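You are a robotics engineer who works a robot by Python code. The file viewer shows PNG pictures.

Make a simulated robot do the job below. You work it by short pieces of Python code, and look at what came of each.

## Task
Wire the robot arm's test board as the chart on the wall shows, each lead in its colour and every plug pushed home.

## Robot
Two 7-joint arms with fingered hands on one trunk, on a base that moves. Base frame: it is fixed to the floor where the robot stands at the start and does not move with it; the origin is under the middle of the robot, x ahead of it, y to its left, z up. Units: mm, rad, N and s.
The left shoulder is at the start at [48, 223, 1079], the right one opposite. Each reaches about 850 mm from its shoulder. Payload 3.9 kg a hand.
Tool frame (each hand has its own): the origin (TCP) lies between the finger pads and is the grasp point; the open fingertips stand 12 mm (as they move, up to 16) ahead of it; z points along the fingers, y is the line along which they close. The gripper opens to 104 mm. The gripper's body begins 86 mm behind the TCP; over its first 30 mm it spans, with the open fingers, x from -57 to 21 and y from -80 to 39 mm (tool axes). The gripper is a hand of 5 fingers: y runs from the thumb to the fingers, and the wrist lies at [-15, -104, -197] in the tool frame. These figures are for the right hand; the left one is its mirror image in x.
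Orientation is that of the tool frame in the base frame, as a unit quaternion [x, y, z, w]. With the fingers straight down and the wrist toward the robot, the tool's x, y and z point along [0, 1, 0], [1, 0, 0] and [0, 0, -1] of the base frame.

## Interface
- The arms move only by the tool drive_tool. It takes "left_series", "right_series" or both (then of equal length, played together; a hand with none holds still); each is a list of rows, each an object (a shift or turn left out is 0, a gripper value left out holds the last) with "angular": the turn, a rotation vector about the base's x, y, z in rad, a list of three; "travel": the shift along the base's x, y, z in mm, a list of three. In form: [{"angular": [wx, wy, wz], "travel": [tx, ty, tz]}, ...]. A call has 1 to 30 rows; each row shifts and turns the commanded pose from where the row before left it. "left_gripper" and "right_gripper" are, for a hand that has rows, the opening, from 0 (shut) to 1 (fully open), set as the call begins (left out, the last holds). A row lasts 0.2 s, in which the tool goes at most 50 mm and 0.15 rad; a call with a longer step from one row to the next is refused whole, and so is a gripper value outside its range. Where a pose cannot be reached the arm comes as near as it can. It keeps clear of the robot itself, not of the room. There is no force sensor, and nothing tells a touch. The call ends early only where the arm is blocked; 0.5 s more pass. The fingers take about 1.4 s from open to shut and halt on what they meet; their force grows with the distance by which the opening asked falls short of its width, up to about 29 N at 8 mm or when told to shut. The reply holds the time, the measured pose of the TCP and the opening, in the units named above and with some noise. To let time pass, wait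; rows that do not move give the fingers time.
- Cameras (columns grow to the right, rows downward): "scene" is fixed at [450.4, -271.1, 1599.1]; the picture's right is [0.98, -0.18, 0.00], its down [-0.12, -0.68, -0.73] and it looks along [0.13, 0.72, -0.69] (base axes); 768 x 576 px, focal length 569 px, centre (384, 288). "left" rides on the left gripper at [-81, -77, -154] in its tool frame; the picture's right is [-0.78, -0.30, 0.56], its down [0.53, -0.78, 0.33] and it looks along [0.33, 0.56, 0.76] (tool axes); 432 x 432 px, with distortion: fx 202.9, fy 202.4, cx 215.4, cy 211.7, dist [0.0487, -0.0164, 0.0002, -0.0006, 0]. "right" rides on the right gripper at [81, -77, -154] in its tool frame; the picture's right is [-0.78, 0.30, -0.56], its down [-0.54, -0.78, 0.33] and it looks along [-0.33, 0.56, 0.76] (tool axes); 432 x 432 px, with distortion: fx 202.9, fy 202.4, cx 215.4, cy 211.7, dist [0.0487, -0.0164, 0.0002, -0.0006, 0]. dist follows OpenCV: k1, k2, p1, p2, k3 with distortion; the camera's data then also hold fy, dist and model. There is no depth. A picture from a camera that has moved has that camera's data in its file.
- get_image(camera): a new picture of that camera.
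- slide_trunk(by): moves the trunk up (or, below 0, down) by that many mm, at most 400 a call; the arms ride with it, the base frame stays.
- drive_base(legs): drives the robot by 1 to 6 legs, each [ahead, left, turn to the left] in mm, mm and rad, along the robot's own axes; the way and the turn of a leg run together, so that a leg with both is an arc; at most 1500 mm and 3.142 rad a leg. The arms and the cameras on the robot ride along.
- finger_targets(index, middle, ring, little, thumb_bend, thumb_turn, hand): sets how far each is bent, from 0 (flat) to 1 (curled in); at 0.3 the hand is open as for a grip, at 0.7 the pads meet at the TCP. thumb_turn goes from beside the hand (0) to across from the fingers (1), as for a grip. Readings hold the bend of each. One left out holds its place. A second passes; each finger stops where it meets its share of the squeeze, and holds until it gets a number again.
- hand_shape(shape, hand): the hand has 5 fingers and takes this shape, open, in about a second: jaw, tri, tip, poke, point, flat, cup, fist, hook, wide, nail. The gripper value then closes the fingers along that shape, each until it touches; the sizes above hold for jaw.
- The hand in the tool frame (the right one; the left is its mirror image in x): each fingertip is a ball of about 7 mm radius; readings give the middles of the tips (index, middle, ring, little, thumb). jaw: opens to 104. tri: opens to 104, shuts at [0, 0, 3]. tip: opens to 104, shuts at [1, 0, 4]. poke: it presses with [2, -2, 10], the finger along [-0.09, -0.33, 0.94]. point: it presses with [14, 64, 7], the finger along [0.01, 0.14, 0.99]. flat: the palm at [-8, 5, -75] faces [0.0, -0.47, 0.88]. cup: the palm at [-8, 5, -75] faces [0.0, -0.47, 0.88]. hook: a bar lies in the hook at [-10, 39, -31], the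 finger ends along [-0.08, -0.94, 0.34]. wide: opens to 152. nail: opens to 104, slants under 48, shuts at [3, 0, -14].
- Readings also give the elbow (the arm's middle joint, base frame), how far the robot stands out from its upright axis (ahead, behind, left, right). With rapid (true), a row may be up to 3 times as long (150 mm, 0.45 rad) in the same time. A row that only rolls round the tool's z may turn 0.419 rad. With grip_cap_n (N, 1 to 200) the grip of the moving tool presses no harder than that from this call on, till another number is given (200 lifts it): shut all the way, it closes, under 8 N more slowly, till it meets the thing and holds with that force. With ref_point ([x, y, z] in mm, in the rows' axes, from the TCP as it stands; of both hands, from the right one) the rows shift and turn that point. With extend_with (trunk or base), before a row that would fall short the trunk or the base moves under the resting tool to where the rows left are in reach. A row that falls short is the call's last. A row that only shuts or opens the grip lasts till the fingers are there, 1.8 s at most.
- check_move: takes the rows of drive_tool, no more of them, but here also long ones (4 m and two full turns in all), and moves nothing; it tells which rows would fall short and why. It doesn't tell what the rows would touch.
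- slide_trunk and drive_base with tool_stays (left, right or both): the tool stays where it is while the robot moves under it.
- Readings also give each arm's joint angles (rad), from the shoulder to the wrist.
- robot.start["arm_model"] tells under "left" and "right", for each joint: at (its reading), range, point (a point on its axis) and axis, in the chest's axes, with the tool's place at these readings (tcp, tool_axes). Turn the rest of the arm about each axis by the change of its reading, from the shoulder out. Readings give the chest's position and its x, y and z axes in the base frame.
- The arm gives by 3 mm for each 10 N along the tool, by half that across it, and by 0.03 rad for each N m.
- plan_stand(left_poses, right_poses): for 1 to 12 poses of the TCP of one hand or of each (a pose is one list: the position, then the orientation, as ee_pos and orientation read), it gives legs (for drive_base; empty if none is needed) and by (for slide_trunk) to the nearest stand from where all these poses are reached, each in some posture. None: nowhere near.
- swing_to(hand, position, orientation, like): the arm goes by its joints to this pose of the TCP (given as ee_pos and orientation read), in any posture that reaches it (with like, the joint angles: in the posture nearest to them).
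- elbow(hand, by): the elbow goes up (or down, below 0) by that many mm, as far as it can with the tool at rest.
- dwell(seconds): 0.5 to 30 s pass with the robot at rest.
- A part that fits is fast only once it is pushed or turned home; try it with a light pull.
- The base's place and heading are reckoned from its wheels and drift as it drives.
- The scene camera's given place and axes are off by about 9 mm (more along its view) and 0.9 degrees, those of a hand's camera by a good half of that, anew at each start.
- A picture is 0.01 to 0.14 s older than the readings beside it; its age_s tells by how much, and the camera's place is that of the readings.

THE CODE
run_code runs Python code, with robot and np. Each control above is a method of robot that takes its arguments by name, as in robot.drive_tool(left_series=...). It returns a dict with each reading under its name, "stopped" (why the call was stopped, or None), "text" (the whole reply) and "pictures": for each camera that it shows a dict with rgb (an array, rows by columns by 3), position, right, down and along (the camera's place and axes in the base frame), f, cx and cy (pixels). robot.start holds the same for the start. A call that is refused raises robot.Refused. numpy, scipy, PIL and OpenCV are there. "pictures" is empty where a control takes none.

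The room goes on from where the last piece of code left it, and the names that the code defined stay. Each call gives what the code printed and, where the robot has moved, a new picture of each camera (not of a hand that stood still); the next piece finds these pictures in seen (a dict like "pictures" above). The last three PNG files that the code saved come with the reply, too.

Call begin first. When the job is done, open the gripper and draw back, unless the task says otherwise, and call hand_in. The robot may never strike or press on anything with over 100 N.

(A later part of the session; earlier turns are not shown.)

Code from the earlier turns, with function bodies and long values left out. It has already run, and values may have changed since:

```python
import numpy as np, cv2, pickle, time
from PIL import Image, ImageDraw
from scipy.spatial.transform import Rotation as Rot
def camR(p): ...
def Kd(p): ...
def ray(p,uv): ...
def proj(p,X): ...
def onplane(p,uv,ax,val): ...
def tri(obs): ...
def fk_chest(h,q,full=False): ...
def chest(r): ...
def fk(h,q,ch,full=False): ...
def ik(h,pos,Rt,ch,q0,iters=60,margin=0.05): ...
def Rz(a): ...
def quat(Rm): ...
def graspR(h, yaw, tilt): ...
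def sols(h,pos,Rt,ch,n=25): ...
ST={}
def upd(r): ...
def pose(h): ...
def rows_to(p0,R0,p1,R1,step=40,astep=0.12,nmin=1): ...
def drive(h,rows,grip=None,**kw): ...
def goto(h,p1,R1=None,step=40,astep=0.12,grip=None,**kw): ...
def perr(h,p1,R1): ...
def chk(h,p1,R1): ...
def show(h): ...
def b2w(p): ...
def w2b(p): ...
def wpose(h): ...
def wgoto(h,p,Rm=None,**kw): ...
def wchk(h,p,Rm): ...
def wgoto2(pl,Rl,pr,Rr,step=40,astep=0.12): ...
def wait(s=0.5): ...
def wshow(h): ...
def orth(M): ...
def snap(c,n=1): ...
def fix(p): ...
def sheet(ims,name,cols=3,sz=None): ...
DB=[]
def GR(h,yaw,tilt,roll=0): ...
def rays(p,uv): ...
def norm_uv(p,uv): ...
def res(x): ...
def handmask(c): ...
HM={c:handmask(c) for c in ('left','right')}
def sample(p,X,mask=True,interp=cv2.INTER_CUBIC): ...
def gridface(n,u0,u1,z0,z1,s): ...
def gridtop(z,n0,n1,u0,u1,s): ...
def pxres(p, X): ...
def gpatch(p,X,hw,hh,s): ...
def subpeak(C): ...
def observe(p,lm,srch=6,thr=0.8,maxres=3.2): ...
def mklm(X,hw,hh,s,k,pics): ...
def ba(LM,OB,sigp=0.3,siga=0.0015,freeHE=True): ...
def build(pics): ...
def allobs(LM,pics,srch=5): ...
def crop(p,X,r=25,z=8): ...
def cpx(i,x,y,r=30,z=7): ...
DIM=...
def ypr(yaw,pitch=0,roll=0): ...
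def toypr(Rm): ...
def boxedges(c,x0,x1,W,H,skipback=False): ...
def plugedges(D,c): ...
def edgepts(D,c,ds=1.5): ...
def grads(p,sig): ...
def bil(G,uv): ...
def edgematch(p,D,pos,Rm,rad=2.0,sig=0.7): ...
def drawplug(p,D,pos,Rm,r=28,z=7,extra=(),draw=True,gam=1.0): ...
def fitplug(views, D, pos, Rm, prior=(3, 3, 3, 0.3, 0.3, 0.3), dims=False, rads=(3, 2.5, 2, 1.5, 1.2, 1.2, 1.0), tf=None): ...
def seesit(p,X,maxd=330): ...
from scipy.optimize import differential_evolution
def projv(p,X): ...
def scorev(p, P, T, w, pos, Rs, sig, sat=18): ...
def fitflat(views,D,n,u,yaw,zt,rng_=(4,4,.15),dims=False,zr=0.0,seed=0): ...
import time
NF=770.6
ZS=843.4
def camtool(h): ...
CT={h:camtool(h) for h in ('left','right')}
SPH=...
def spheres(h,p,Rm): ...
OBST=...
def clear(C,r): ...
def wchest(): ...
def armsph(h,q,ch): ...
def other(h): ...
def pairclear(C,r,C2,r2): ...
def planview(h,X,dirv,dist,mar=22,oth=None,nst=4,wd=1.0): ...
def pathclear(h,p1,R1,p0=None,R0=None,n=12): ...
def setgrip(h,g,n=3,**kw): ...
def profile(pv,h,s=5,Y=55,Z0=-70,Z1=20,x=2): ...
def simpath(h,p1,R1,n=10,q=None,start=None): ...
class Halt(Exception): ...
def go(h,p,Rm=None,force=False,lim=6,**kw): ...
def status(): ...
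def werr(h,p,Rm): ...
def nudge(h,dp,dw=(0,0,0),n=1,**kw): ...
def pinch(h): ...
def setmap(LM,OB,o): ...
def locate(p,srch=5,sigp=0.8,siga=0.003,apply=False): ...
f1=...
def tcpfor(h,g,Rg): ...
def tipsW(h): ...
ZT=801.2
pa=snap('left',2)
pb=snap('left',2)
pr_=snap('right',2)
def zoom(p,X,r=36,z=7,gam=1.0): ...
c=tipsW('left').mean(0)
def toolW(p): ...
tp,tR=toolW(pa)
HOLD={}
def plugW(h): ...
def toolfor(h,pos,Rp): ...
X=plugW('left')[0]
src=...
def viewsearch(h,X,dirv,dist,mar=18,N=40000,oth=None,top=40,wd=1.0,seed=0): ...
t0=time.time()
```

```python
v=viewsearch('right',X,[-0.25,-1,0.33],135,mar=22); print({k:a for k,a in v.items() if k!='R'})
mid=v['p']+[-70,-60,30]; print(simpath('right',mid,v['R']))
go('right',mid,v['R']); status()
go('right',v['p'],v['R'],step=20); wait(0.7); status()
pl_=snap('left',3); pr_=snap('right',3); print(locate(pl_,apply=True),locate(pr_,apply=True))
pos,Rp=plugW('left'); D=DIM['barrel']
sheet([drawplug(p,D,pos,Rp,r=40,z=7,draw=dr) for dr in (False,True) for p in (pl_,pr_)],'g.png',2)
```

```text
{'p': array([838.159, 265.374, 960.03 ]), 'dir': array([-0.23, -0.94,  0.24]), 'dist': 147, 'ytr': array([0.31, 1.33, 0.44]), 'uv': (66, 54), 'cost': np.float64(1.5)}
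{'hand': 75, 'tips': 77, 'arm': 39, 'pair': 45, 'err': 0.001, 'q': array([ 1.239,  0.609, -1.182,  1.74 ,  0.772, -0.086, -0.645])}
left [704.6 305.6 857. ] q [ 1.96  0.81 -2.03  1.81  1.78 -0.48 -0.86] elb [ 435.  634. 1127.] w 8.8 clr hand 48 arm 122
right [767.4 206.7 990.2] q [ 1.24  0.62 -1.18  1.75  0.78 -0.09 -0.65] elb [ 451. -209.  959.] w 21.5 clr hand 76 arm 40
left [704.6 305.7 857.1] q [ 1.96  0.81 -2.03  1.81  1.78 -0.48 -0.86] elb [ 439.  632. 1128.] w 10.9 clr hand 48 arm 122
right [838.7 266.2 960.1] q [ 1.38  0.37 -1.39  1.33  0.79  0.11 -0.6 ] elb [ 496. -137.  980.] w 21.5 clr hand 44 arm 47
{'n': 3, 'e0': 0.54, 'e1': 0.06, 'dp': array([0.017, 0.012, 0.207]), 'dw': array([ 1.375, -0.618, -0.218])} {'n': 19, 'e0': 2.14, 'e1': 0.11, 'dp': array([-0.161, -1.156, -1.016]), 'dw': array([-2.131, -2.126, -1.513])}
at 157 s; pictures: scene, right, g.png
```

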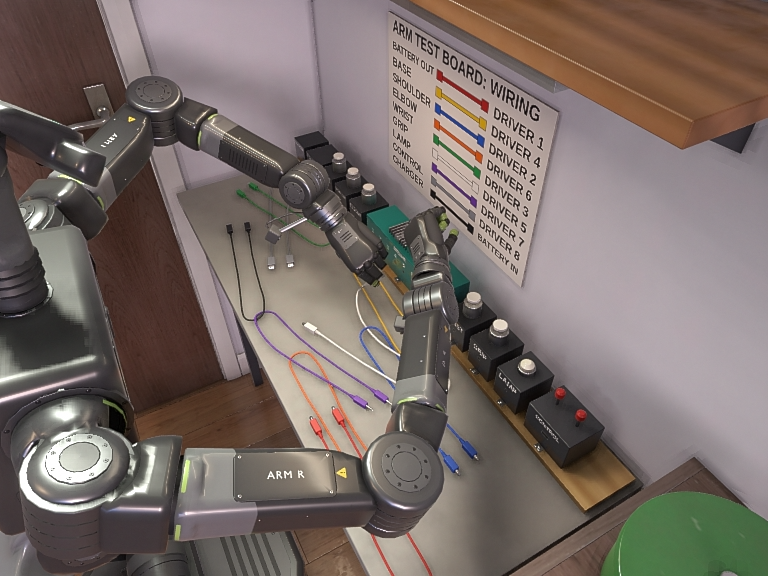

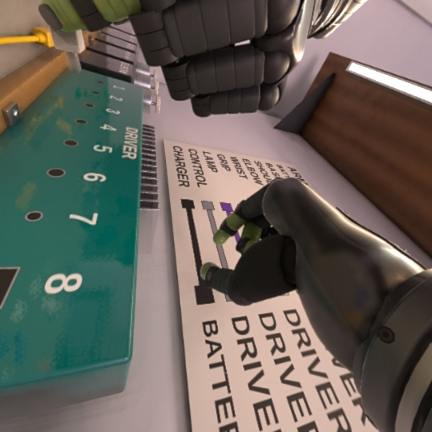

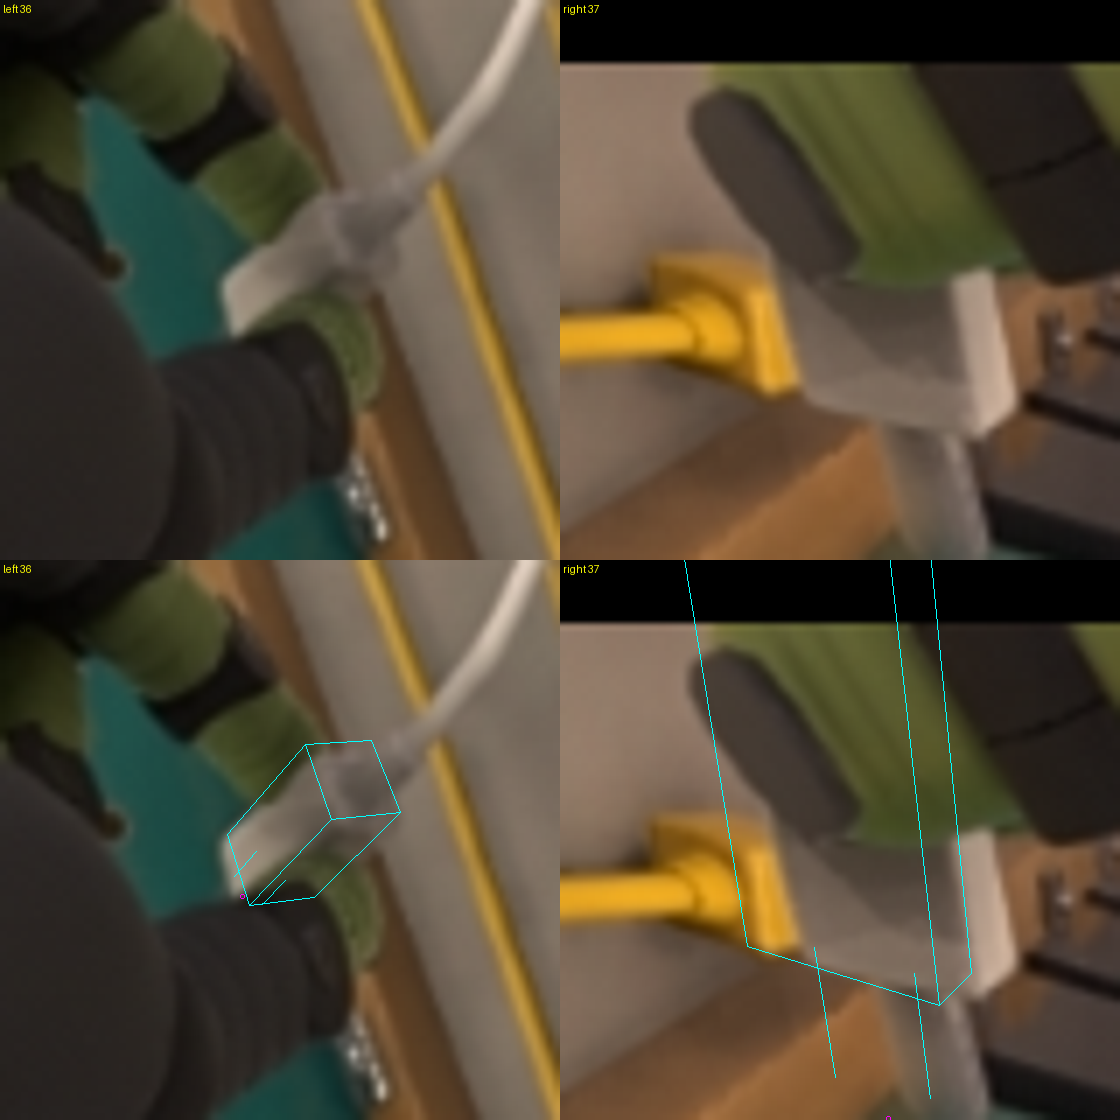

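```python
src=r'''
def capsules(h):
    p,Rm=wpose(h); t=np.array(ST[h+'_fingertips']); i,th=t[0],t[4]
    if ST[h+'_shape']=='nail': L=[(i,i+[0,19,-2],8),(i+[0,19,-2],i+[0,36,-23],9),(th,th+[0,-23,-6],8.5),(th+[0,-23,-6],th+[0,-28,-45],11)]
    else: L=[(i,i+[0,10.6,-12],7.8),(i+[0,10.6,-12],i+[0,20,-37],8.5),(th,th+[0,-11,-18],8.3),(th+[0,-11,-18],th+[0,-20,-55],11)]
    return [(Rm@a+p,Rm@b+p,r) for a,b,r in L]
def occluded(cp,X,caps):
    V=X-cp; d=np.linalg.norm(V,axis=1); V=V/d[:,None]; out=np.zeros(len(X),bool)
    for a,b,r in caps:
        for t in np.linspace(0,1,8):
            c=a+(b-a)*t-cp; s=np.minimum(V@c,d); out|=np.linalg.norm(V*s[:,None]-c,axis=1)<r
    return out
def visedges(p,D,pos,Rm,ds):
    P,T,w=edgepts(D,Rm.T@(p['position']-pos),ds); X=P@Rm.T+pos; uv=projv(p,X); H,W=p['rgb'].shape[:2]
    k=(uv>4).all(1)&(uv[:,0]<W-4)&(uv[:,1]<H-4)
    if 'caps' in p: k&=~occluded(p['position'],X,p['caps'])
    return P[k],T[k],w[k]
def fit6(views,D,pos,Rm,rt=(3,2.5,3.5),ra=(.2,.2,.1),piv=-13,tf=None,it=60,pw=0.02,seed=0,sat=12):
    # search about the pinch point; tf takes the frame of the fit into W, per view
    if tf is None: tf=[(np.eye(3),np.zeros(3))]*len(views)
    pv=np.array([piv,0,0.]); pos=np.array(pos,float); sc=np.r_[rt,ra]; x0=np.zeros(6); pos0=pos.copy(); R0=Rm.copy()
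    def mk(x):
        Rs=R0@Rot.from_rotvec(x[:,3:]).as_matrix(); return pos0+R0@pv+x[:,:3]@R0.T-Rs@pv,Rs
    for stage,(sig,fr) in enumerate(((1.0,1.0),(0.7,0.35))):
        E=[visedges(p,D,A@pos+b,A@Rm,1.0) for p,(A,b) in zip(views,tf)]; tot=sum(e[2].sum() for e in E)
        def cost(x):
            x=x.T; ps,Rs=mk(x); s=0
            for p,(A,b),(P,T,w) in zip(views,tf,E):
                if len(P)>2: s=s+scorev(p,P,T,w,ps@A.T+b,A@Rs,sig,sat*0.7/sig)*w.sum()/tot
            return -s+pw*((x/sc)**2).sum(1)
        o=differential_evolution(cost,list(zip(x0-sc*fr,x0+sc*fr)),vectorized=True,updating='deferred',popsize=25,maxiter=it,tol=1e-4,seed=seed,polish=False)
        x0=o.x; ps,Rs=mk(x0[None]); pos,Rm=ps[0],Rs[0]
    return dict(pos=pos,R=Rm,D=D,score=round(-o.fun,3),x=x0)
'''
open('h12.py','w').write(src); exec(src)
go('left',*toolfor('left',[754,304,842],ypr(0)),step=15); wait(1.0); status()
def look2(h,n=3):
    a=snap(h,n); b=snap(other(h),n); a['caps']=b['caps']=capsules(h); la,lb=locate(a,apply=True),locate(b,apply=True); print('own',la); print('oth',lb); return a,b
a,b=look2('left'); pos,Rp=plugW('left'); t0=time.time()
for sd in (0,1):
    f=fit6([a,b],D,pos,Rp,seed=sd); print(f['pos'],np.degrees(toypr(f['R'])),f['score'],'tip',f['pos']+f['R']@[D['P'],0,0],time.time()-t0)
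sheet([drawplug(p,D,f['pos'],f['R'],r=44,z=7,draw=dr,extra=[[NF,304,ZS]]) for dr in (False,True) for p in (a,b)],'g.png',2)
```

```text
left [739.5 301.7 849.9] q [ 1.88  0.75 -1.96  1.66  1.85 -0.51 -0.97] elb [ 454.  619. 1113.] w 8.8 clr hand 15 arm 141
right [838.7 266.2 960.2] q [ 1.38  0.37 -1.39  1.33  0.79  0.11 -0.6 ] elb [ 496. -137.  980.] w 21.5 clr hand 44 arm 47
own {'n': 2, 'e0': 1.96, 'e1': 0.04, 'dp': array([-0.178,  0.1  ,  1.316]), 'dw': array([-0.712, -3.192, -1.984])}
oth {'n': 10, 'e0': 1.44, 'e1': 0.05, 'dp': array([ 0.185, -0.979, -1.153]), 'dw': array([-0.667, -1.472, -0.599])}
[753.101 304.123 845.262] [2.453 9.107 1.709] 0.326 tip [762.472 304.524 846.765] 2.2006680965423584
[753.084 304.06  845.233] [2.34  8.98  1.477] 0.328 tip [762.46  304.443 846.716] 4.278814315795898
at 160 s; pictures: scene, left, g.png
```

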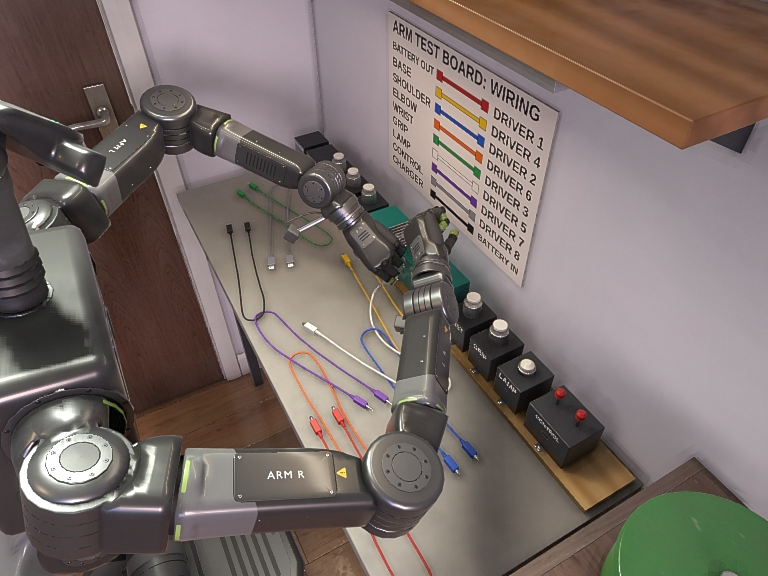

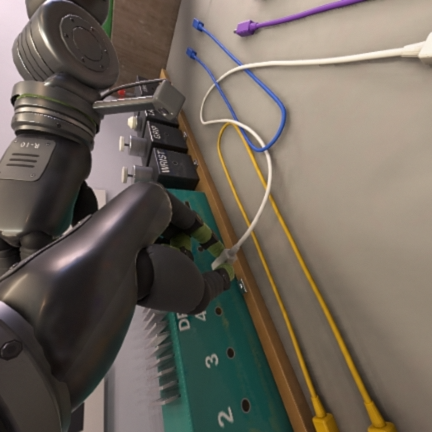

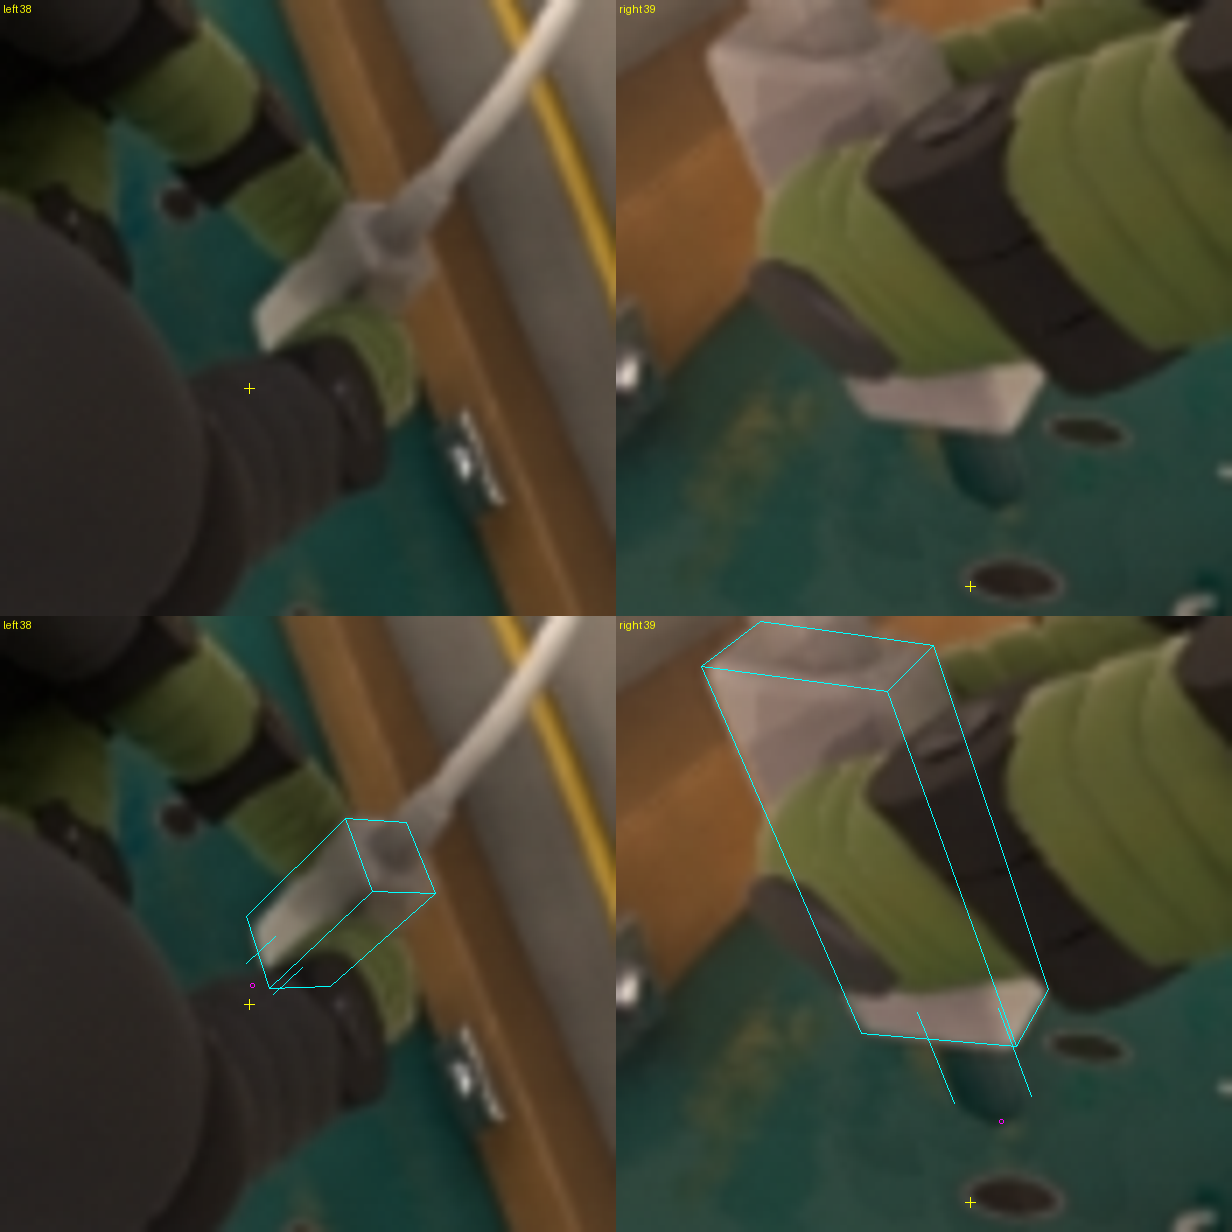

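```python
src=r'''
def handmask2(c):
    m=np.full((432,432),255,np.uint8)
    poly=np.array([(236,205),(262,186),(275,178),(292,178),(340,205),(432,262),(432,432),(352,432),(350,370),(297,298),(270,312),(235,314),(200,288),(192,266),(204,243),(214,222)])
    if c=='left': poly[:,0]=431-poly[:,0]
    cv2.fillPoly(m,[poly],0); return m
HM2={c:handmask2(c) for c in ('left','right')}
def sample(p,X,mask=True,interp=cv2.INTER_CUBIC):
    uv=projv(p,X).astype(np.float32); c=(X-p['position'])@camR(p).T
    H,W=p['rgb'].shape[:2]
    ok=(c[...,2]>20)&(np.hypot(c[...,0],c[...,1])<1.6*c[...,2])&(uv[...,0]>1)&(uv[...,0]<W-2)&(uv[...,1]>1)&(uv[...,1]<H-2)
    uv[~ok]=-10
    im=cv2.remap(p['rgb'],uv[...,0],uv[...,1],interp)
    if mask and p['cam']!='scene':
        m=(HM2 if abs(p['tips'][4][1])<24 else HM)[p['cam']]; ok&=cv2.remap(m,uv[...,0],uv[...,1],cv2.INTER_NEAREST)>0
    return im,ok
def observe(p,lm,srch=6,thr=0.8,maxres=3.2):
    X=lm['X']; c=camR(p)@(X-p['position'])
    if c[2]<30 or np.hypot(c[0],c[1])>1.5*c[2]: return None
    rr=pxres(p,X)
    if rr>maxres*lm['k']: return None
    s=lm['s']; im,ok=gpatch(p,X,lm['hw']+srch,lm['hh']+srch,s)
    if ok.mean()<0.4: return None
    T=lm['T']; C=cv2.matchTemplate(im,T,cv2.TM_CCOEFF_NORMED); pk=subpeak(C)
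    if pk is None or pk[2]<thr: return None
    x,y=int(round(pk[0])),int(round(pk[1]))
    if ok[y:y+T.shape[0],x:x+T.shape[1]].mean()<0.99: return None
    du=-(pk[0]-(C.shape[1]-1)/2)/s; dz=-(pk[1]-(C.shape[0]-1)/2)/s
    return proj(p,X+[0,du,dz]),pk[2]
'''
open('h13.py','w').write(src); exec(src)
for p in DB[1:]:
    fix(p); p['loc']=locate(p,apply=True)
print([(p['id'],p['loc']['n'],p['loc']['e0']) for p in DB[1:] if p['loc']])
SOCK0=dict(charger=838,batin=768,batout=730,base=669,shoulder=593,elbow=517,d1=432,d2=400,d3=368,d4=336,d5=304,d6=272,d7=240,d8=208,wrist=126,grip=50,lamp=-26,control=-120)
def sockpatch(u,pics,s=10,hw=12,z=846,nb=3):
    G=gridface(NF,u-hw,u+hw,z-hw,z+hw,s); c=[]
    for p in pics:
        if not p.get('loc') or p['loc']['n']<3: continue
        im,ok=sample(p,G)
        if ok.mean()>0.99: c.append((pxres(p,np.array([NF,u,z])),p['id'],im))
    c.sort(key=lambda a:a[0]); return c[:nb]
ims=[]
for k,u in SOCK0.items():
    c=sockpatch(u,DB[1:32])
    if not c: continue
    im=np.mean([a[2] for a in c],0); im=(im-im.min())/(np.percentile(im,99.5)-im.min()); im=Image.fromarray((np.clip(im,0,1)*255).astype(np.uint8)); d=ImageDraw.Draw(im)
    d.line([120,100,120,140],fill=(255,255,0));d.line([100,120,140,120],fill=(255,255,0)); d.text((2,2),'%s %s'%(k,[(a[1],round(a[0],1)) for a in c]),fill=(255,255,0)); ims.append(im)
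sheet(ims,'g.png',6)
```

```text
[(1, 18, 0.71), (2, 28, 0.62), (3, 21, 0.44), (4, 18, 0.75), (5, 27, 0.29), (6, 24, 0.4), (7, 46, 0.75), (8, 36, 0.07), (9, 32, 0.42), (10, 37, 0.55), (11, 26, 0.18), (12, 30, 0.71), (13, 27, 0.27), (14, 41, 0.48), (15, 21, 0.22), (16, 28, 2.03), (17, 19, 0.49), (18, 24, 0.38), (19, 7, 0.32), (20, 20, 0.71), (21, 16, 0.35), (22, 23, 0.17), (23, 31, 0.83), (24, 36, 0.38), (25, 15, 0.9), (26, 15, 0.97), (27, 15, 0.96), (28, 14, 0.94), (29, 15, 0.97), (30, 15, 0.96), (31, 20, 0.31), (32, 37, 0.26), (33, 17, 1.71), (34, 18, 2.17), (35, 35, 0.24), (36, 4, 0.46), (37, 27, 1.21), (38, 4, 2.27), (39, 18, 1.18)]
<string>:9: RuntimeWarning: overflow encountered in cast
at 160 s; pictures: g.png
```

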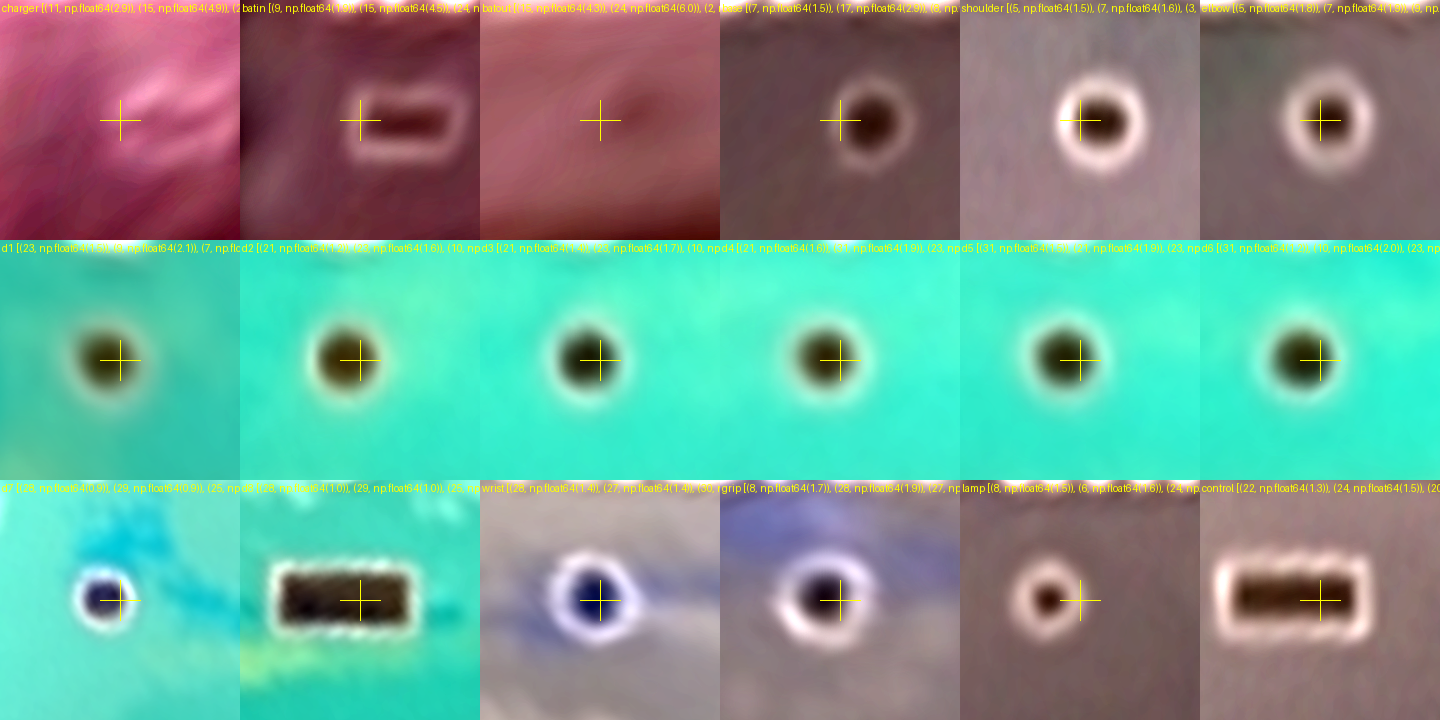

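```python
ZS=846.0
SOCK=dict(charger=832.5,batin=763.5,batout=729,base=666,shoulder=591,elbow=516,d1=433.4,d2=401.4,d3=369.4,d4=337.4,d5=305.5,d6=273.6,d7=241.6,d8=209.6,wrist=126.6,grip=51.3,lamp=-22.7,control=-117.3)
def sethold(h,f):
    p,Rm=wpose(h); HOLD[h]=[Rm.T@(f['pos']-p),Rm.T@f['R']]
f=fit6([a,b],D,f['pos'],f['R'],rt=(2,2,2),ra=(.1,.1,.1)); print(f['pos'],np.degrees(toypr(f['R'])),f['score'])
sethold('left',f)
def tipW(h,D):
    p,Rm=plugW(h); return p+Rm@[D['P'],0,0],np.degrees(toypr(Rm))
tgt=np.array([NF-4,305.5,ZS])
go('left',*toolfor('left',tgt-[D['P']+6,0,0],ypr(0,0,0)),step=10,lim=0); wait(0.5); print(tipW('left',D))
nudge('left',[6,0,0],n=3); print(tipW('left',D)); wait(0.5); print(tipW('left',D))
for i in range(5):
    e=tgt-tipW('left',D)[0]
    nudge('left',[-6+e[0]*0.5,e[1],e[2]],n=1); t1=tipW('left',D)[0]; nudge('left',[6,0,0],n=3); t2=tipW('left',D)[0]; wait(0.5); print(e,t1-tgt,t2-tgt,tipW('left',D)[0]-tgt,tipW('left',D)[1])
```

```text
[753.076 304.139 845.171] [2.847 9.199 1.109] 0.36
(array([759.664, 307.546, 844.949]), array([ 0.011, -0.408,  0.133]))
(array([765.71 , 305.959, 845.822]), array([-0.012, -0.208, -0.02 ]))
(array([765.471, 305.974, 845.677]), array([ 0.101, -0.324, -0.018]))
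[ 1.129 -0.474  0.323] [-7.568 -0.166 -0.966] [-1.576  0.358 -0.549] [-1.514  0.231 -0.549] [-0.101 -0.404  0.152]
[ 1.514 -0.231  0.549] [-6.092  0.524  0.289] [ 0.36   1.398 -0.763] [ 0.425  1.23  -0.86 ] [-0.121 -0.425  0.041]
[-0.425 -1.23   0.86 ] [-5.361 -0.462  0.339] [ 0.419 -1.48   0.837] [ 0.797 -1.612  0.937] [-0.009 -0.43   0.022]
[-0.797  1.612 -0.937] [-5.829  1.28  -0.311] [ 0.105  0.385 -0.211] [ 0.04   0.196 -0.211] [ 0.121 -0.302  0.093]
[-0.04  -0.196  0.211] [-5.999  0.471  1.777] [ 0.454 -0.239 -0.106] [ 0.422 -0.333 -0.106] [-0.103 -0.293  0.13 ]
at 174 s; pictures: scene, left
```

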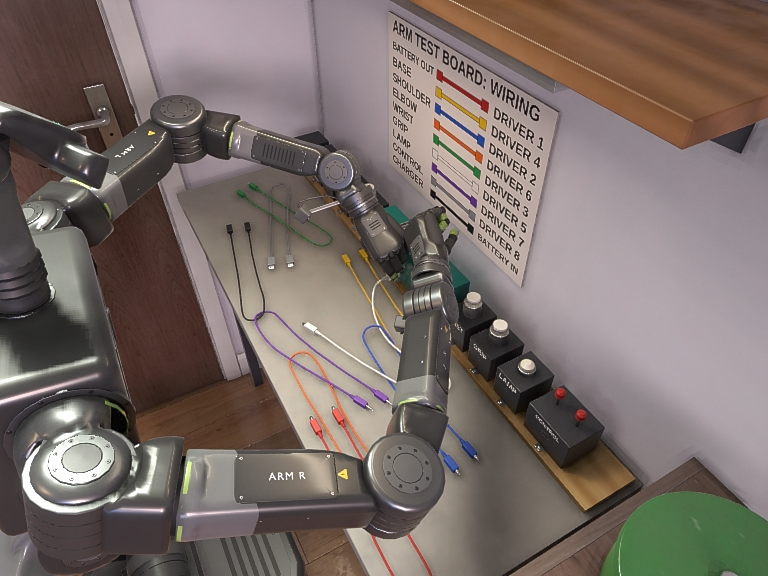

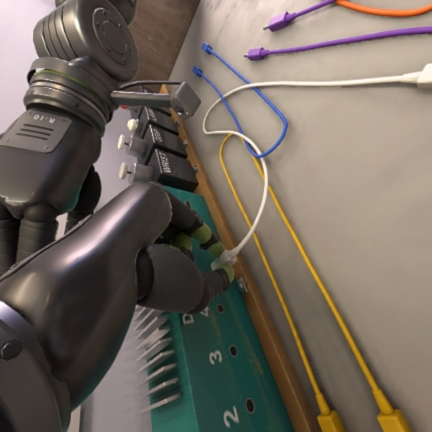

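```python
a,b=look2('left'); pos,Rp=plugW('left'); print(tipW('left',D))
f=fit6([a,b],D,pos,Rp,rt=(2,2,2),ra=(.12,.12,.1)); print(f['pos'],np.degrees(toypr(f['R'])),f['score'],'tip',f['pos']+f['R']@[D['P'],0,0])
sheet([drawplug(p,D,f['pos'],f['R'],r=44,z=7,draw=dr,extra=[[NF,305.5,ZS]]) for dr in (False,True) for p in (a,b)],'g.png',2)
Image.fromarray(b['rgb']).resize((864,864),Image.BICUBIC).save('f.png'); status()
```

```text
own {'n': 4, 'e0': 1.74, 'e1': 0.07, 'dp': array([-1.006, -0.33 , -0.105]), 'dw': array([-0.028,  1.771, -0.95 ])}
oth {'n': 11, 'e0': 1.26, 'e1': 0.15, 'dp': array([ 0.179, -1.007, -1.112]), 'dw': array([-2.456, -3.418, -0.449])}
(array([767.022, 305.167, 845.894]), array([-0.103, -0.293,  0.13 ]))
[758.797 305.766 846.22 ] [-0.245 -1.342  1.249] 0.452 tip [768.294 305.725 845.997]
left [744.8 303.5 852.9] q [ 1.82  0.7  -1.84  1.48  2.12 -0.75 -1.2 ] elb [ 468.  606. 1096.] w 8.4 clr hand 7 arm 159
right [838.7 266.2 960.1] q [ 1.39  0.37 -1.38  1.34  0.79  0.1  -0.6 ] elb [ 499. -140.  979.] w 21.5 clr hand 43 arm 44
at 174 s; pictures: g.png, f.png
```

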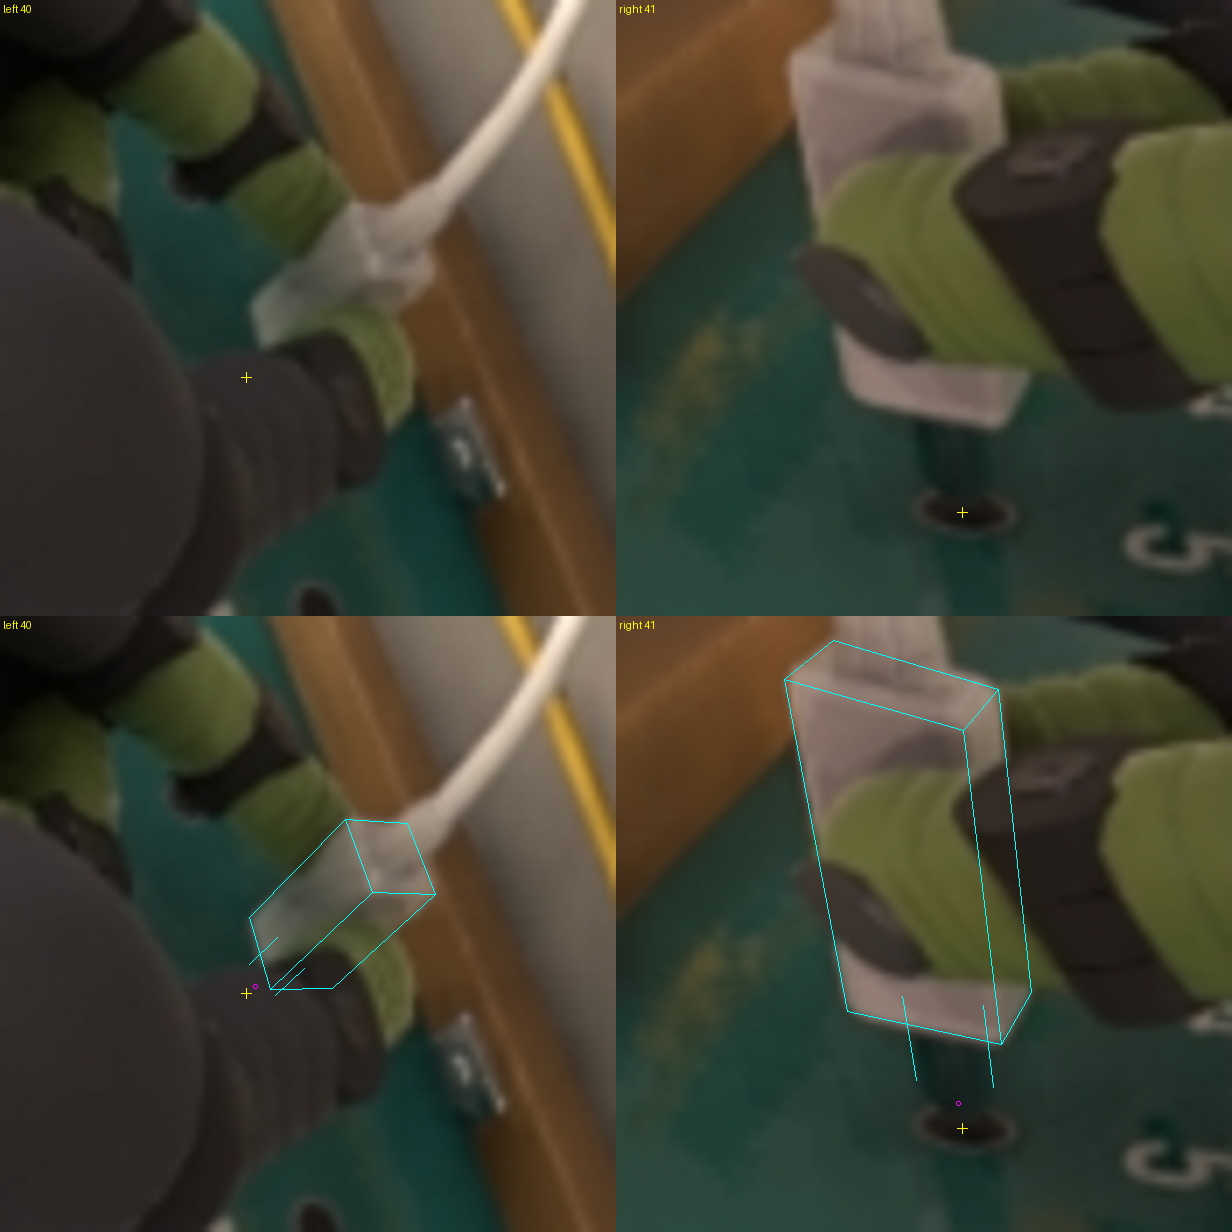

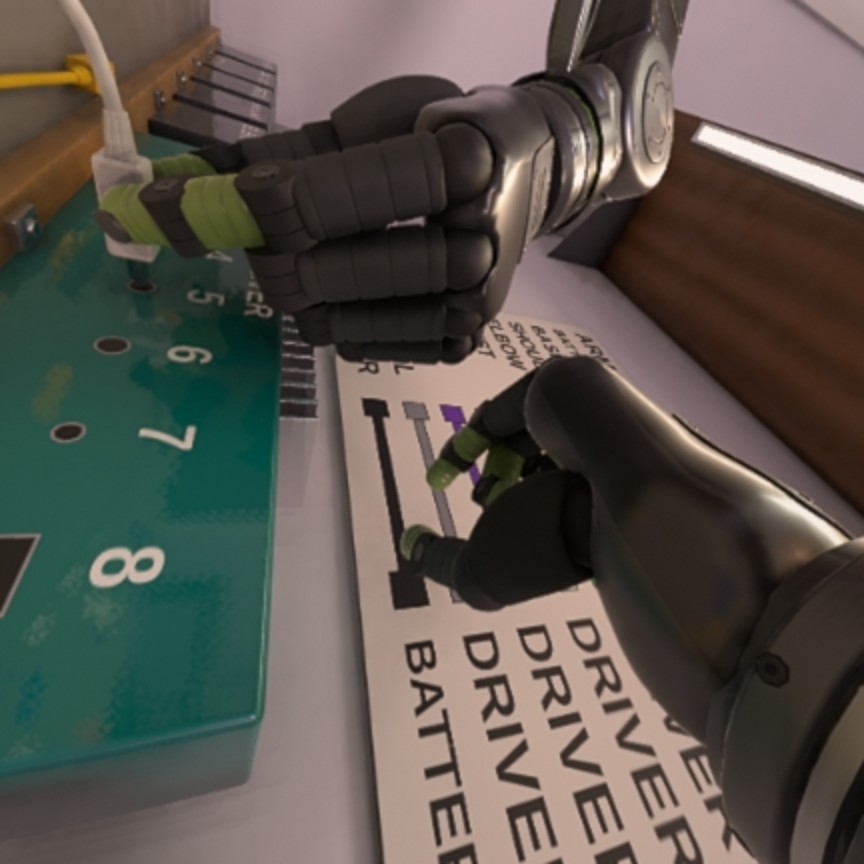

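```python
sethold('left',f); p0=plugW('left')[0]; cmd=p0[0]
for i in range(8):
    nudge('left',[2,0,0]); cmd+=2; p1,R1=plugW('left'); print(round(cmd,1),p1.round(1),np.degrees(toypr(R1)).round(1),'lag %.1f'%(cmd-p1[0]),ST['left_fingertips'][0],ST['left_fingertips'][4],ST['left_width'])
    if cmd-p1[0]>3.5: break
a,b=look2('left'); pos,Rp=plugW('left')
f=fit6([a,b],D,pos,Rp,rt=(4,2,2),ra=(.12,.15,.1)); print(f['pos'],np.degrees(toypr(f['R'])),f['score'])
sheet([drawplug(p,D,f['pos'],f['R'],r=44,z=7,draw=dr,extra=[[NF,305.5,ZS]]) for dr in (False,True) for p in (a,b)],'g.png',2)
Image.fromarray(b['rgb']).resize((864,864),Image.BICUBIC).save('f.png')
```

```text
760.8 [760.1 307.4 846.5] [-0.1 -1.3  1.2] lag 0.7 [-0.3, 7.9, 5.1] [0.5, -11.1, 3.6] 8.4
762.8 [762.7 308.1 846.7] [-0.1 -1.3  1.2] lag 0.1 [-0.3, 7.9, 5.1] [-1.3, -12.1, 2.0] 7.7
764.8 [762.5 306.7 846.6] [-0.2 -1.3  1.2] lag 2.3 [-0.3, 7.9, 5.1] [-0.8, -11.1, 2.1] 7.5
766.8 [765.6 307.7 848. ] [-0.2 -1.3  1.2] lag 1.2 [-2.7, 8.8, 4.2] [-2.0, -11.5, 1.9] 7.4
768.8 [767.4 308.3 846. ] [-0.3 -1.4  1.1] lag 1.4 [-2.7, 8.8, 4.2] [-2.0, -11.5, 1.9] 7.4
770.8 [767.8 305.9 847.4] [-0.3 -1.5  1.2] lag 3.0 [-2.7, 8.8, 4.2] [-3.1, -10.4, 2.1] 7.4
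772.8 [768.9 306.2 846.4] [-0.3 -1.6  1.2] lag 3.9 [-2.7, 8.8, 4.2] [-3.1, -10.4, 2.1] 7.4
own {'n': 4, 'e0': 1.65, 'e1': 0.07, 'dp': array([ 0.198, -0.465,  0.774]), 'dw': array([ 0.982, -2.151, -0.501])}
oth {'n': 10, 'e0': 2.26, 'e1': 0.17, 'dp': array([ 1.845, -0.889, -1.428]), 'dw': array([-2.986, -3.172, -2.14 ])}
[765.66  305.362 846.156] [ 0.96  -1.446  1.762] 0.464
at 178 s; pictures: scene, left, g.png, f.png
```

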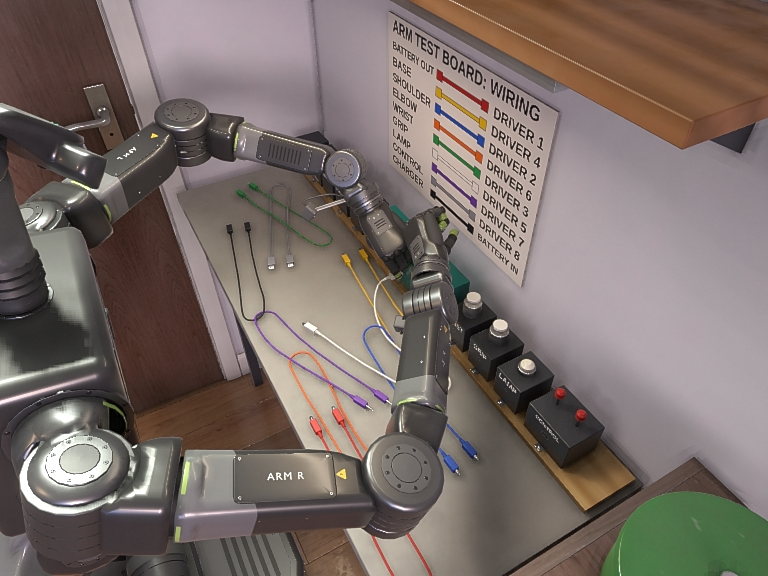

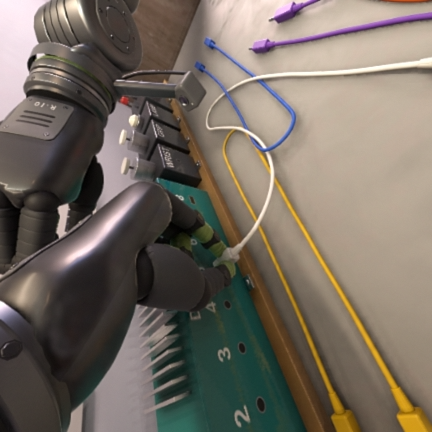

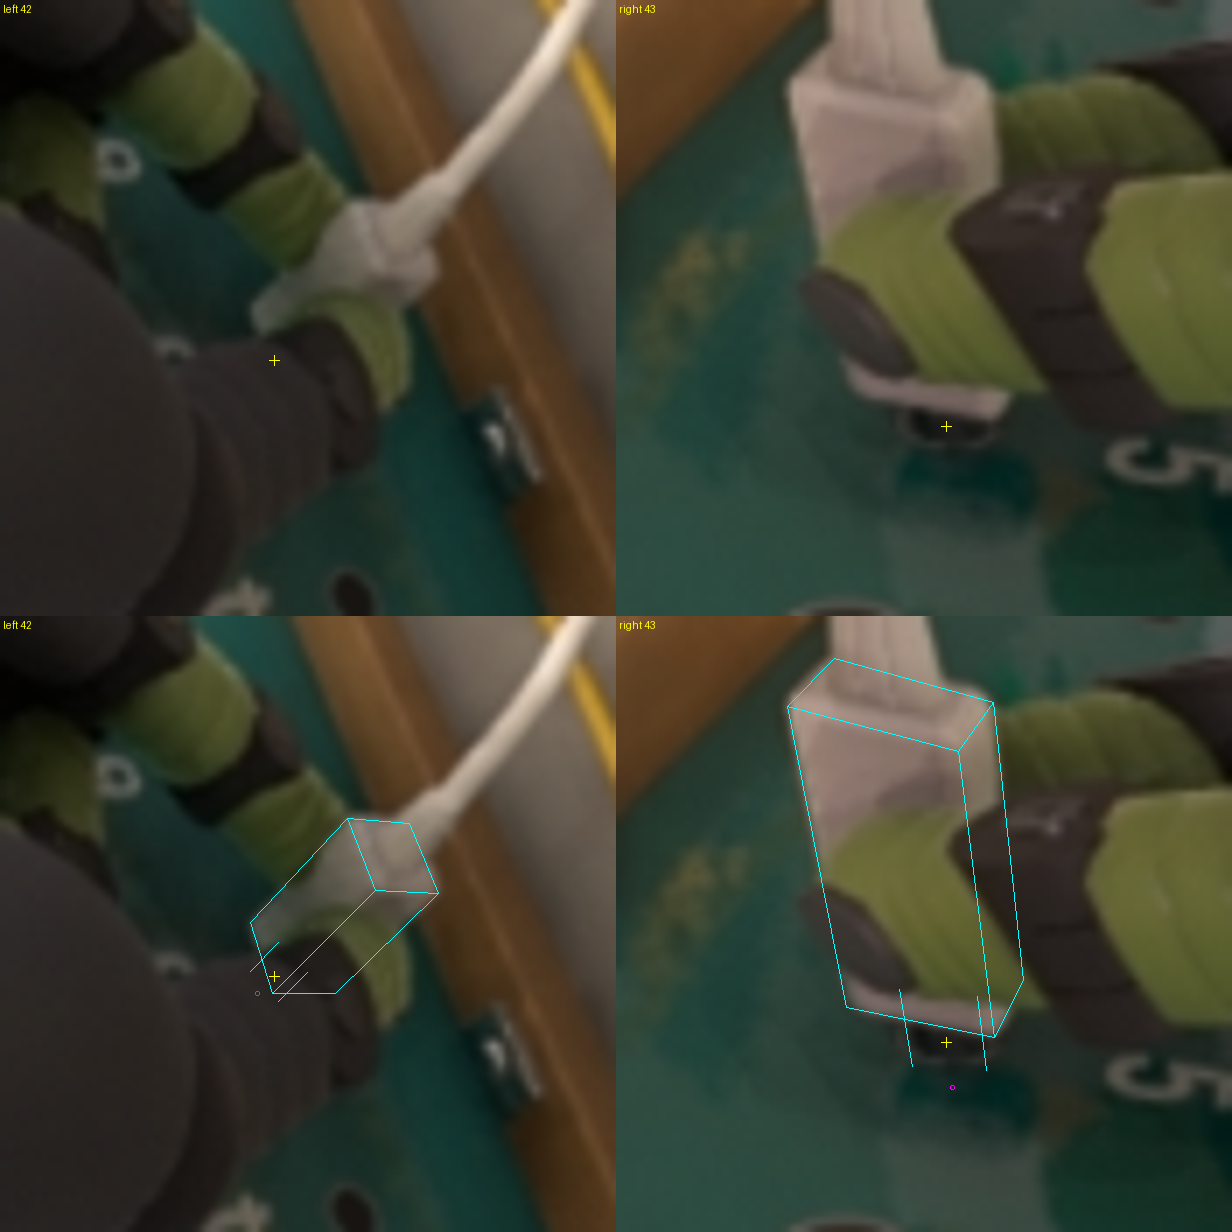

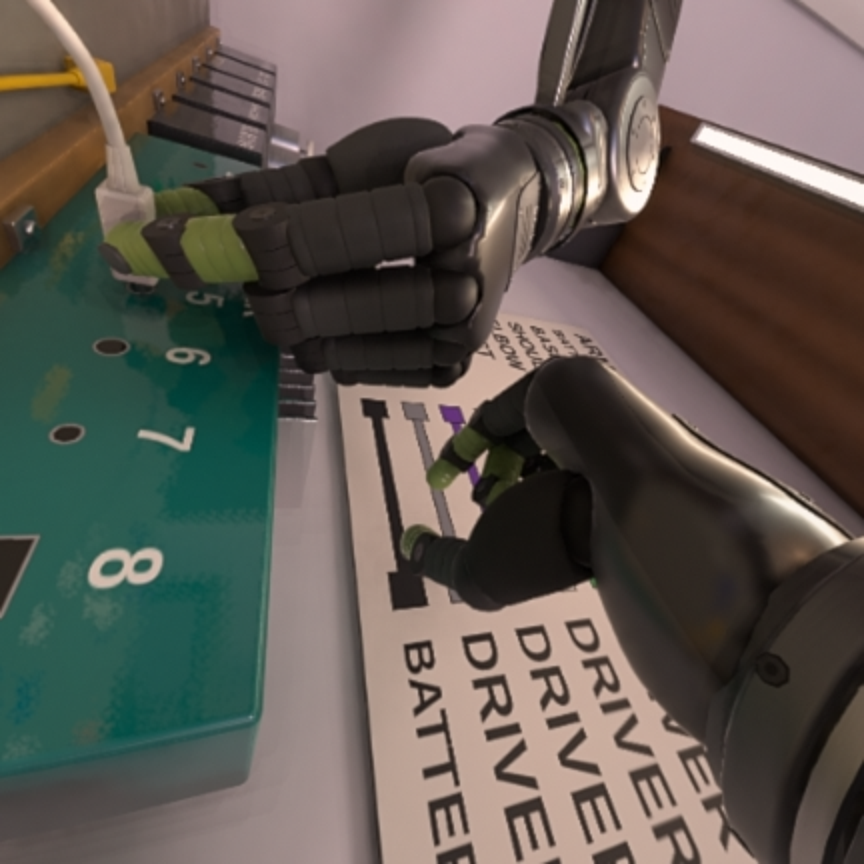

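```python
print(ST['left_fingertips'],ST['left_bend'],ST['robot x, y, heading'],ST['chest position'])
setgrip('left',0.0,4,grip_cap_n=25); print(ST['left_fingertips'],ST['left_width'])
ims=[]
for i in range(3):
    nudge('left',[2,0,0]); cmd+=2; p1,R1=plugW('left'); print(round(cmd,1),p1.round(1),np.degrees(toypr(R1)).round(1),'lag %.1f'%(cmd-p1[0]),ST['left_fingertips'],ST['left_width'])
    b=snap('right',2); print(locate(b,apply=True)); ims.append(drawplug(b,D,np.array([NF,305.5,ZS]),ypr(0),r=40,z=7,extra=[[NF,305.5,ZS]]))
    if cmd-p1[0]>7: break
sheet(ims,'g.png',3); Image.fromarray(b['rgb']).resize((864,864),Image.BICUBIC).save('f.png')
```

```text
[[-2.7, 8.8, 4.2], [9.0, -1.7, -58.3], [25.1, -4.4, -64.9], [37.5, -6.1, -69.7], [-3.1, -10.4, 2.1]] [0.7, 1.0, 1.0, 1.0, 0.67, 1.0] [82.7, 228.0, 0.331] [92.2, 231.5, 1079.8]
[[-0.6, 6.8, 4.3], [9.0, -1.7, -58.3], [25.1, -4.4, -64.9], [37.5, -6.1, -69.7], [-3.0, -10.2, 2.3]] 4.8
774.8 [772.6 305.8 847.3] [-0.3 -1.8  1.1] lag 2.2 [[-0.6, 6.8, 4.3], [9.0, -1.7, -58.3], [25.1, -4.4, -64.9], [37.5, -6.1, -69.7], [-3.0, -10.2, 2.3]] 4.7
{'n': 10, 'e0': 2.38, 'e1': 0.13, 'dp': array([ 0.54 , -1.6  , -0.476]), 'dw': array([-0.931, -3.059, -0.462])}
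776.8 [772.9 305.7 847.2] [-0.4 -1.8  1.2] lag 3.9 [[-0.6, 6.8, 4.3], [9.0, -1.7, -58.3], [25.1, -4.4, -64.9], [37.5, -6.1, -69.7], [-3.0, -10.2, 2.3]] 4.9
{'n': 10, 'e0': 2.75, 'e1': 0.15, 'dp': array([ 1.586, -1.173, -0.968]), 'dw': array([ 0.232, -1.77 , -1.759])}
778.8 [772.8 305.4 846. ] [-0.4 -2.   1.2] lag 6.0 [[-1.2, 6.8, 4.6], [9.0, -1.7, -58.3], [25.1, -4.4, -64.9], [37.5, -6.1, -69.7], [-3.0, -10.2, 2.3]] 4.8
{'n': 10, 'e0': 2.87, 'e1': 0.1, 'dp': array([ 1.544, -1.347, -0.955]), 'dw': array([ 0.062, -1.383, -1.216])}
at 181 s; pictures: scene, left, g.png, f.png
```

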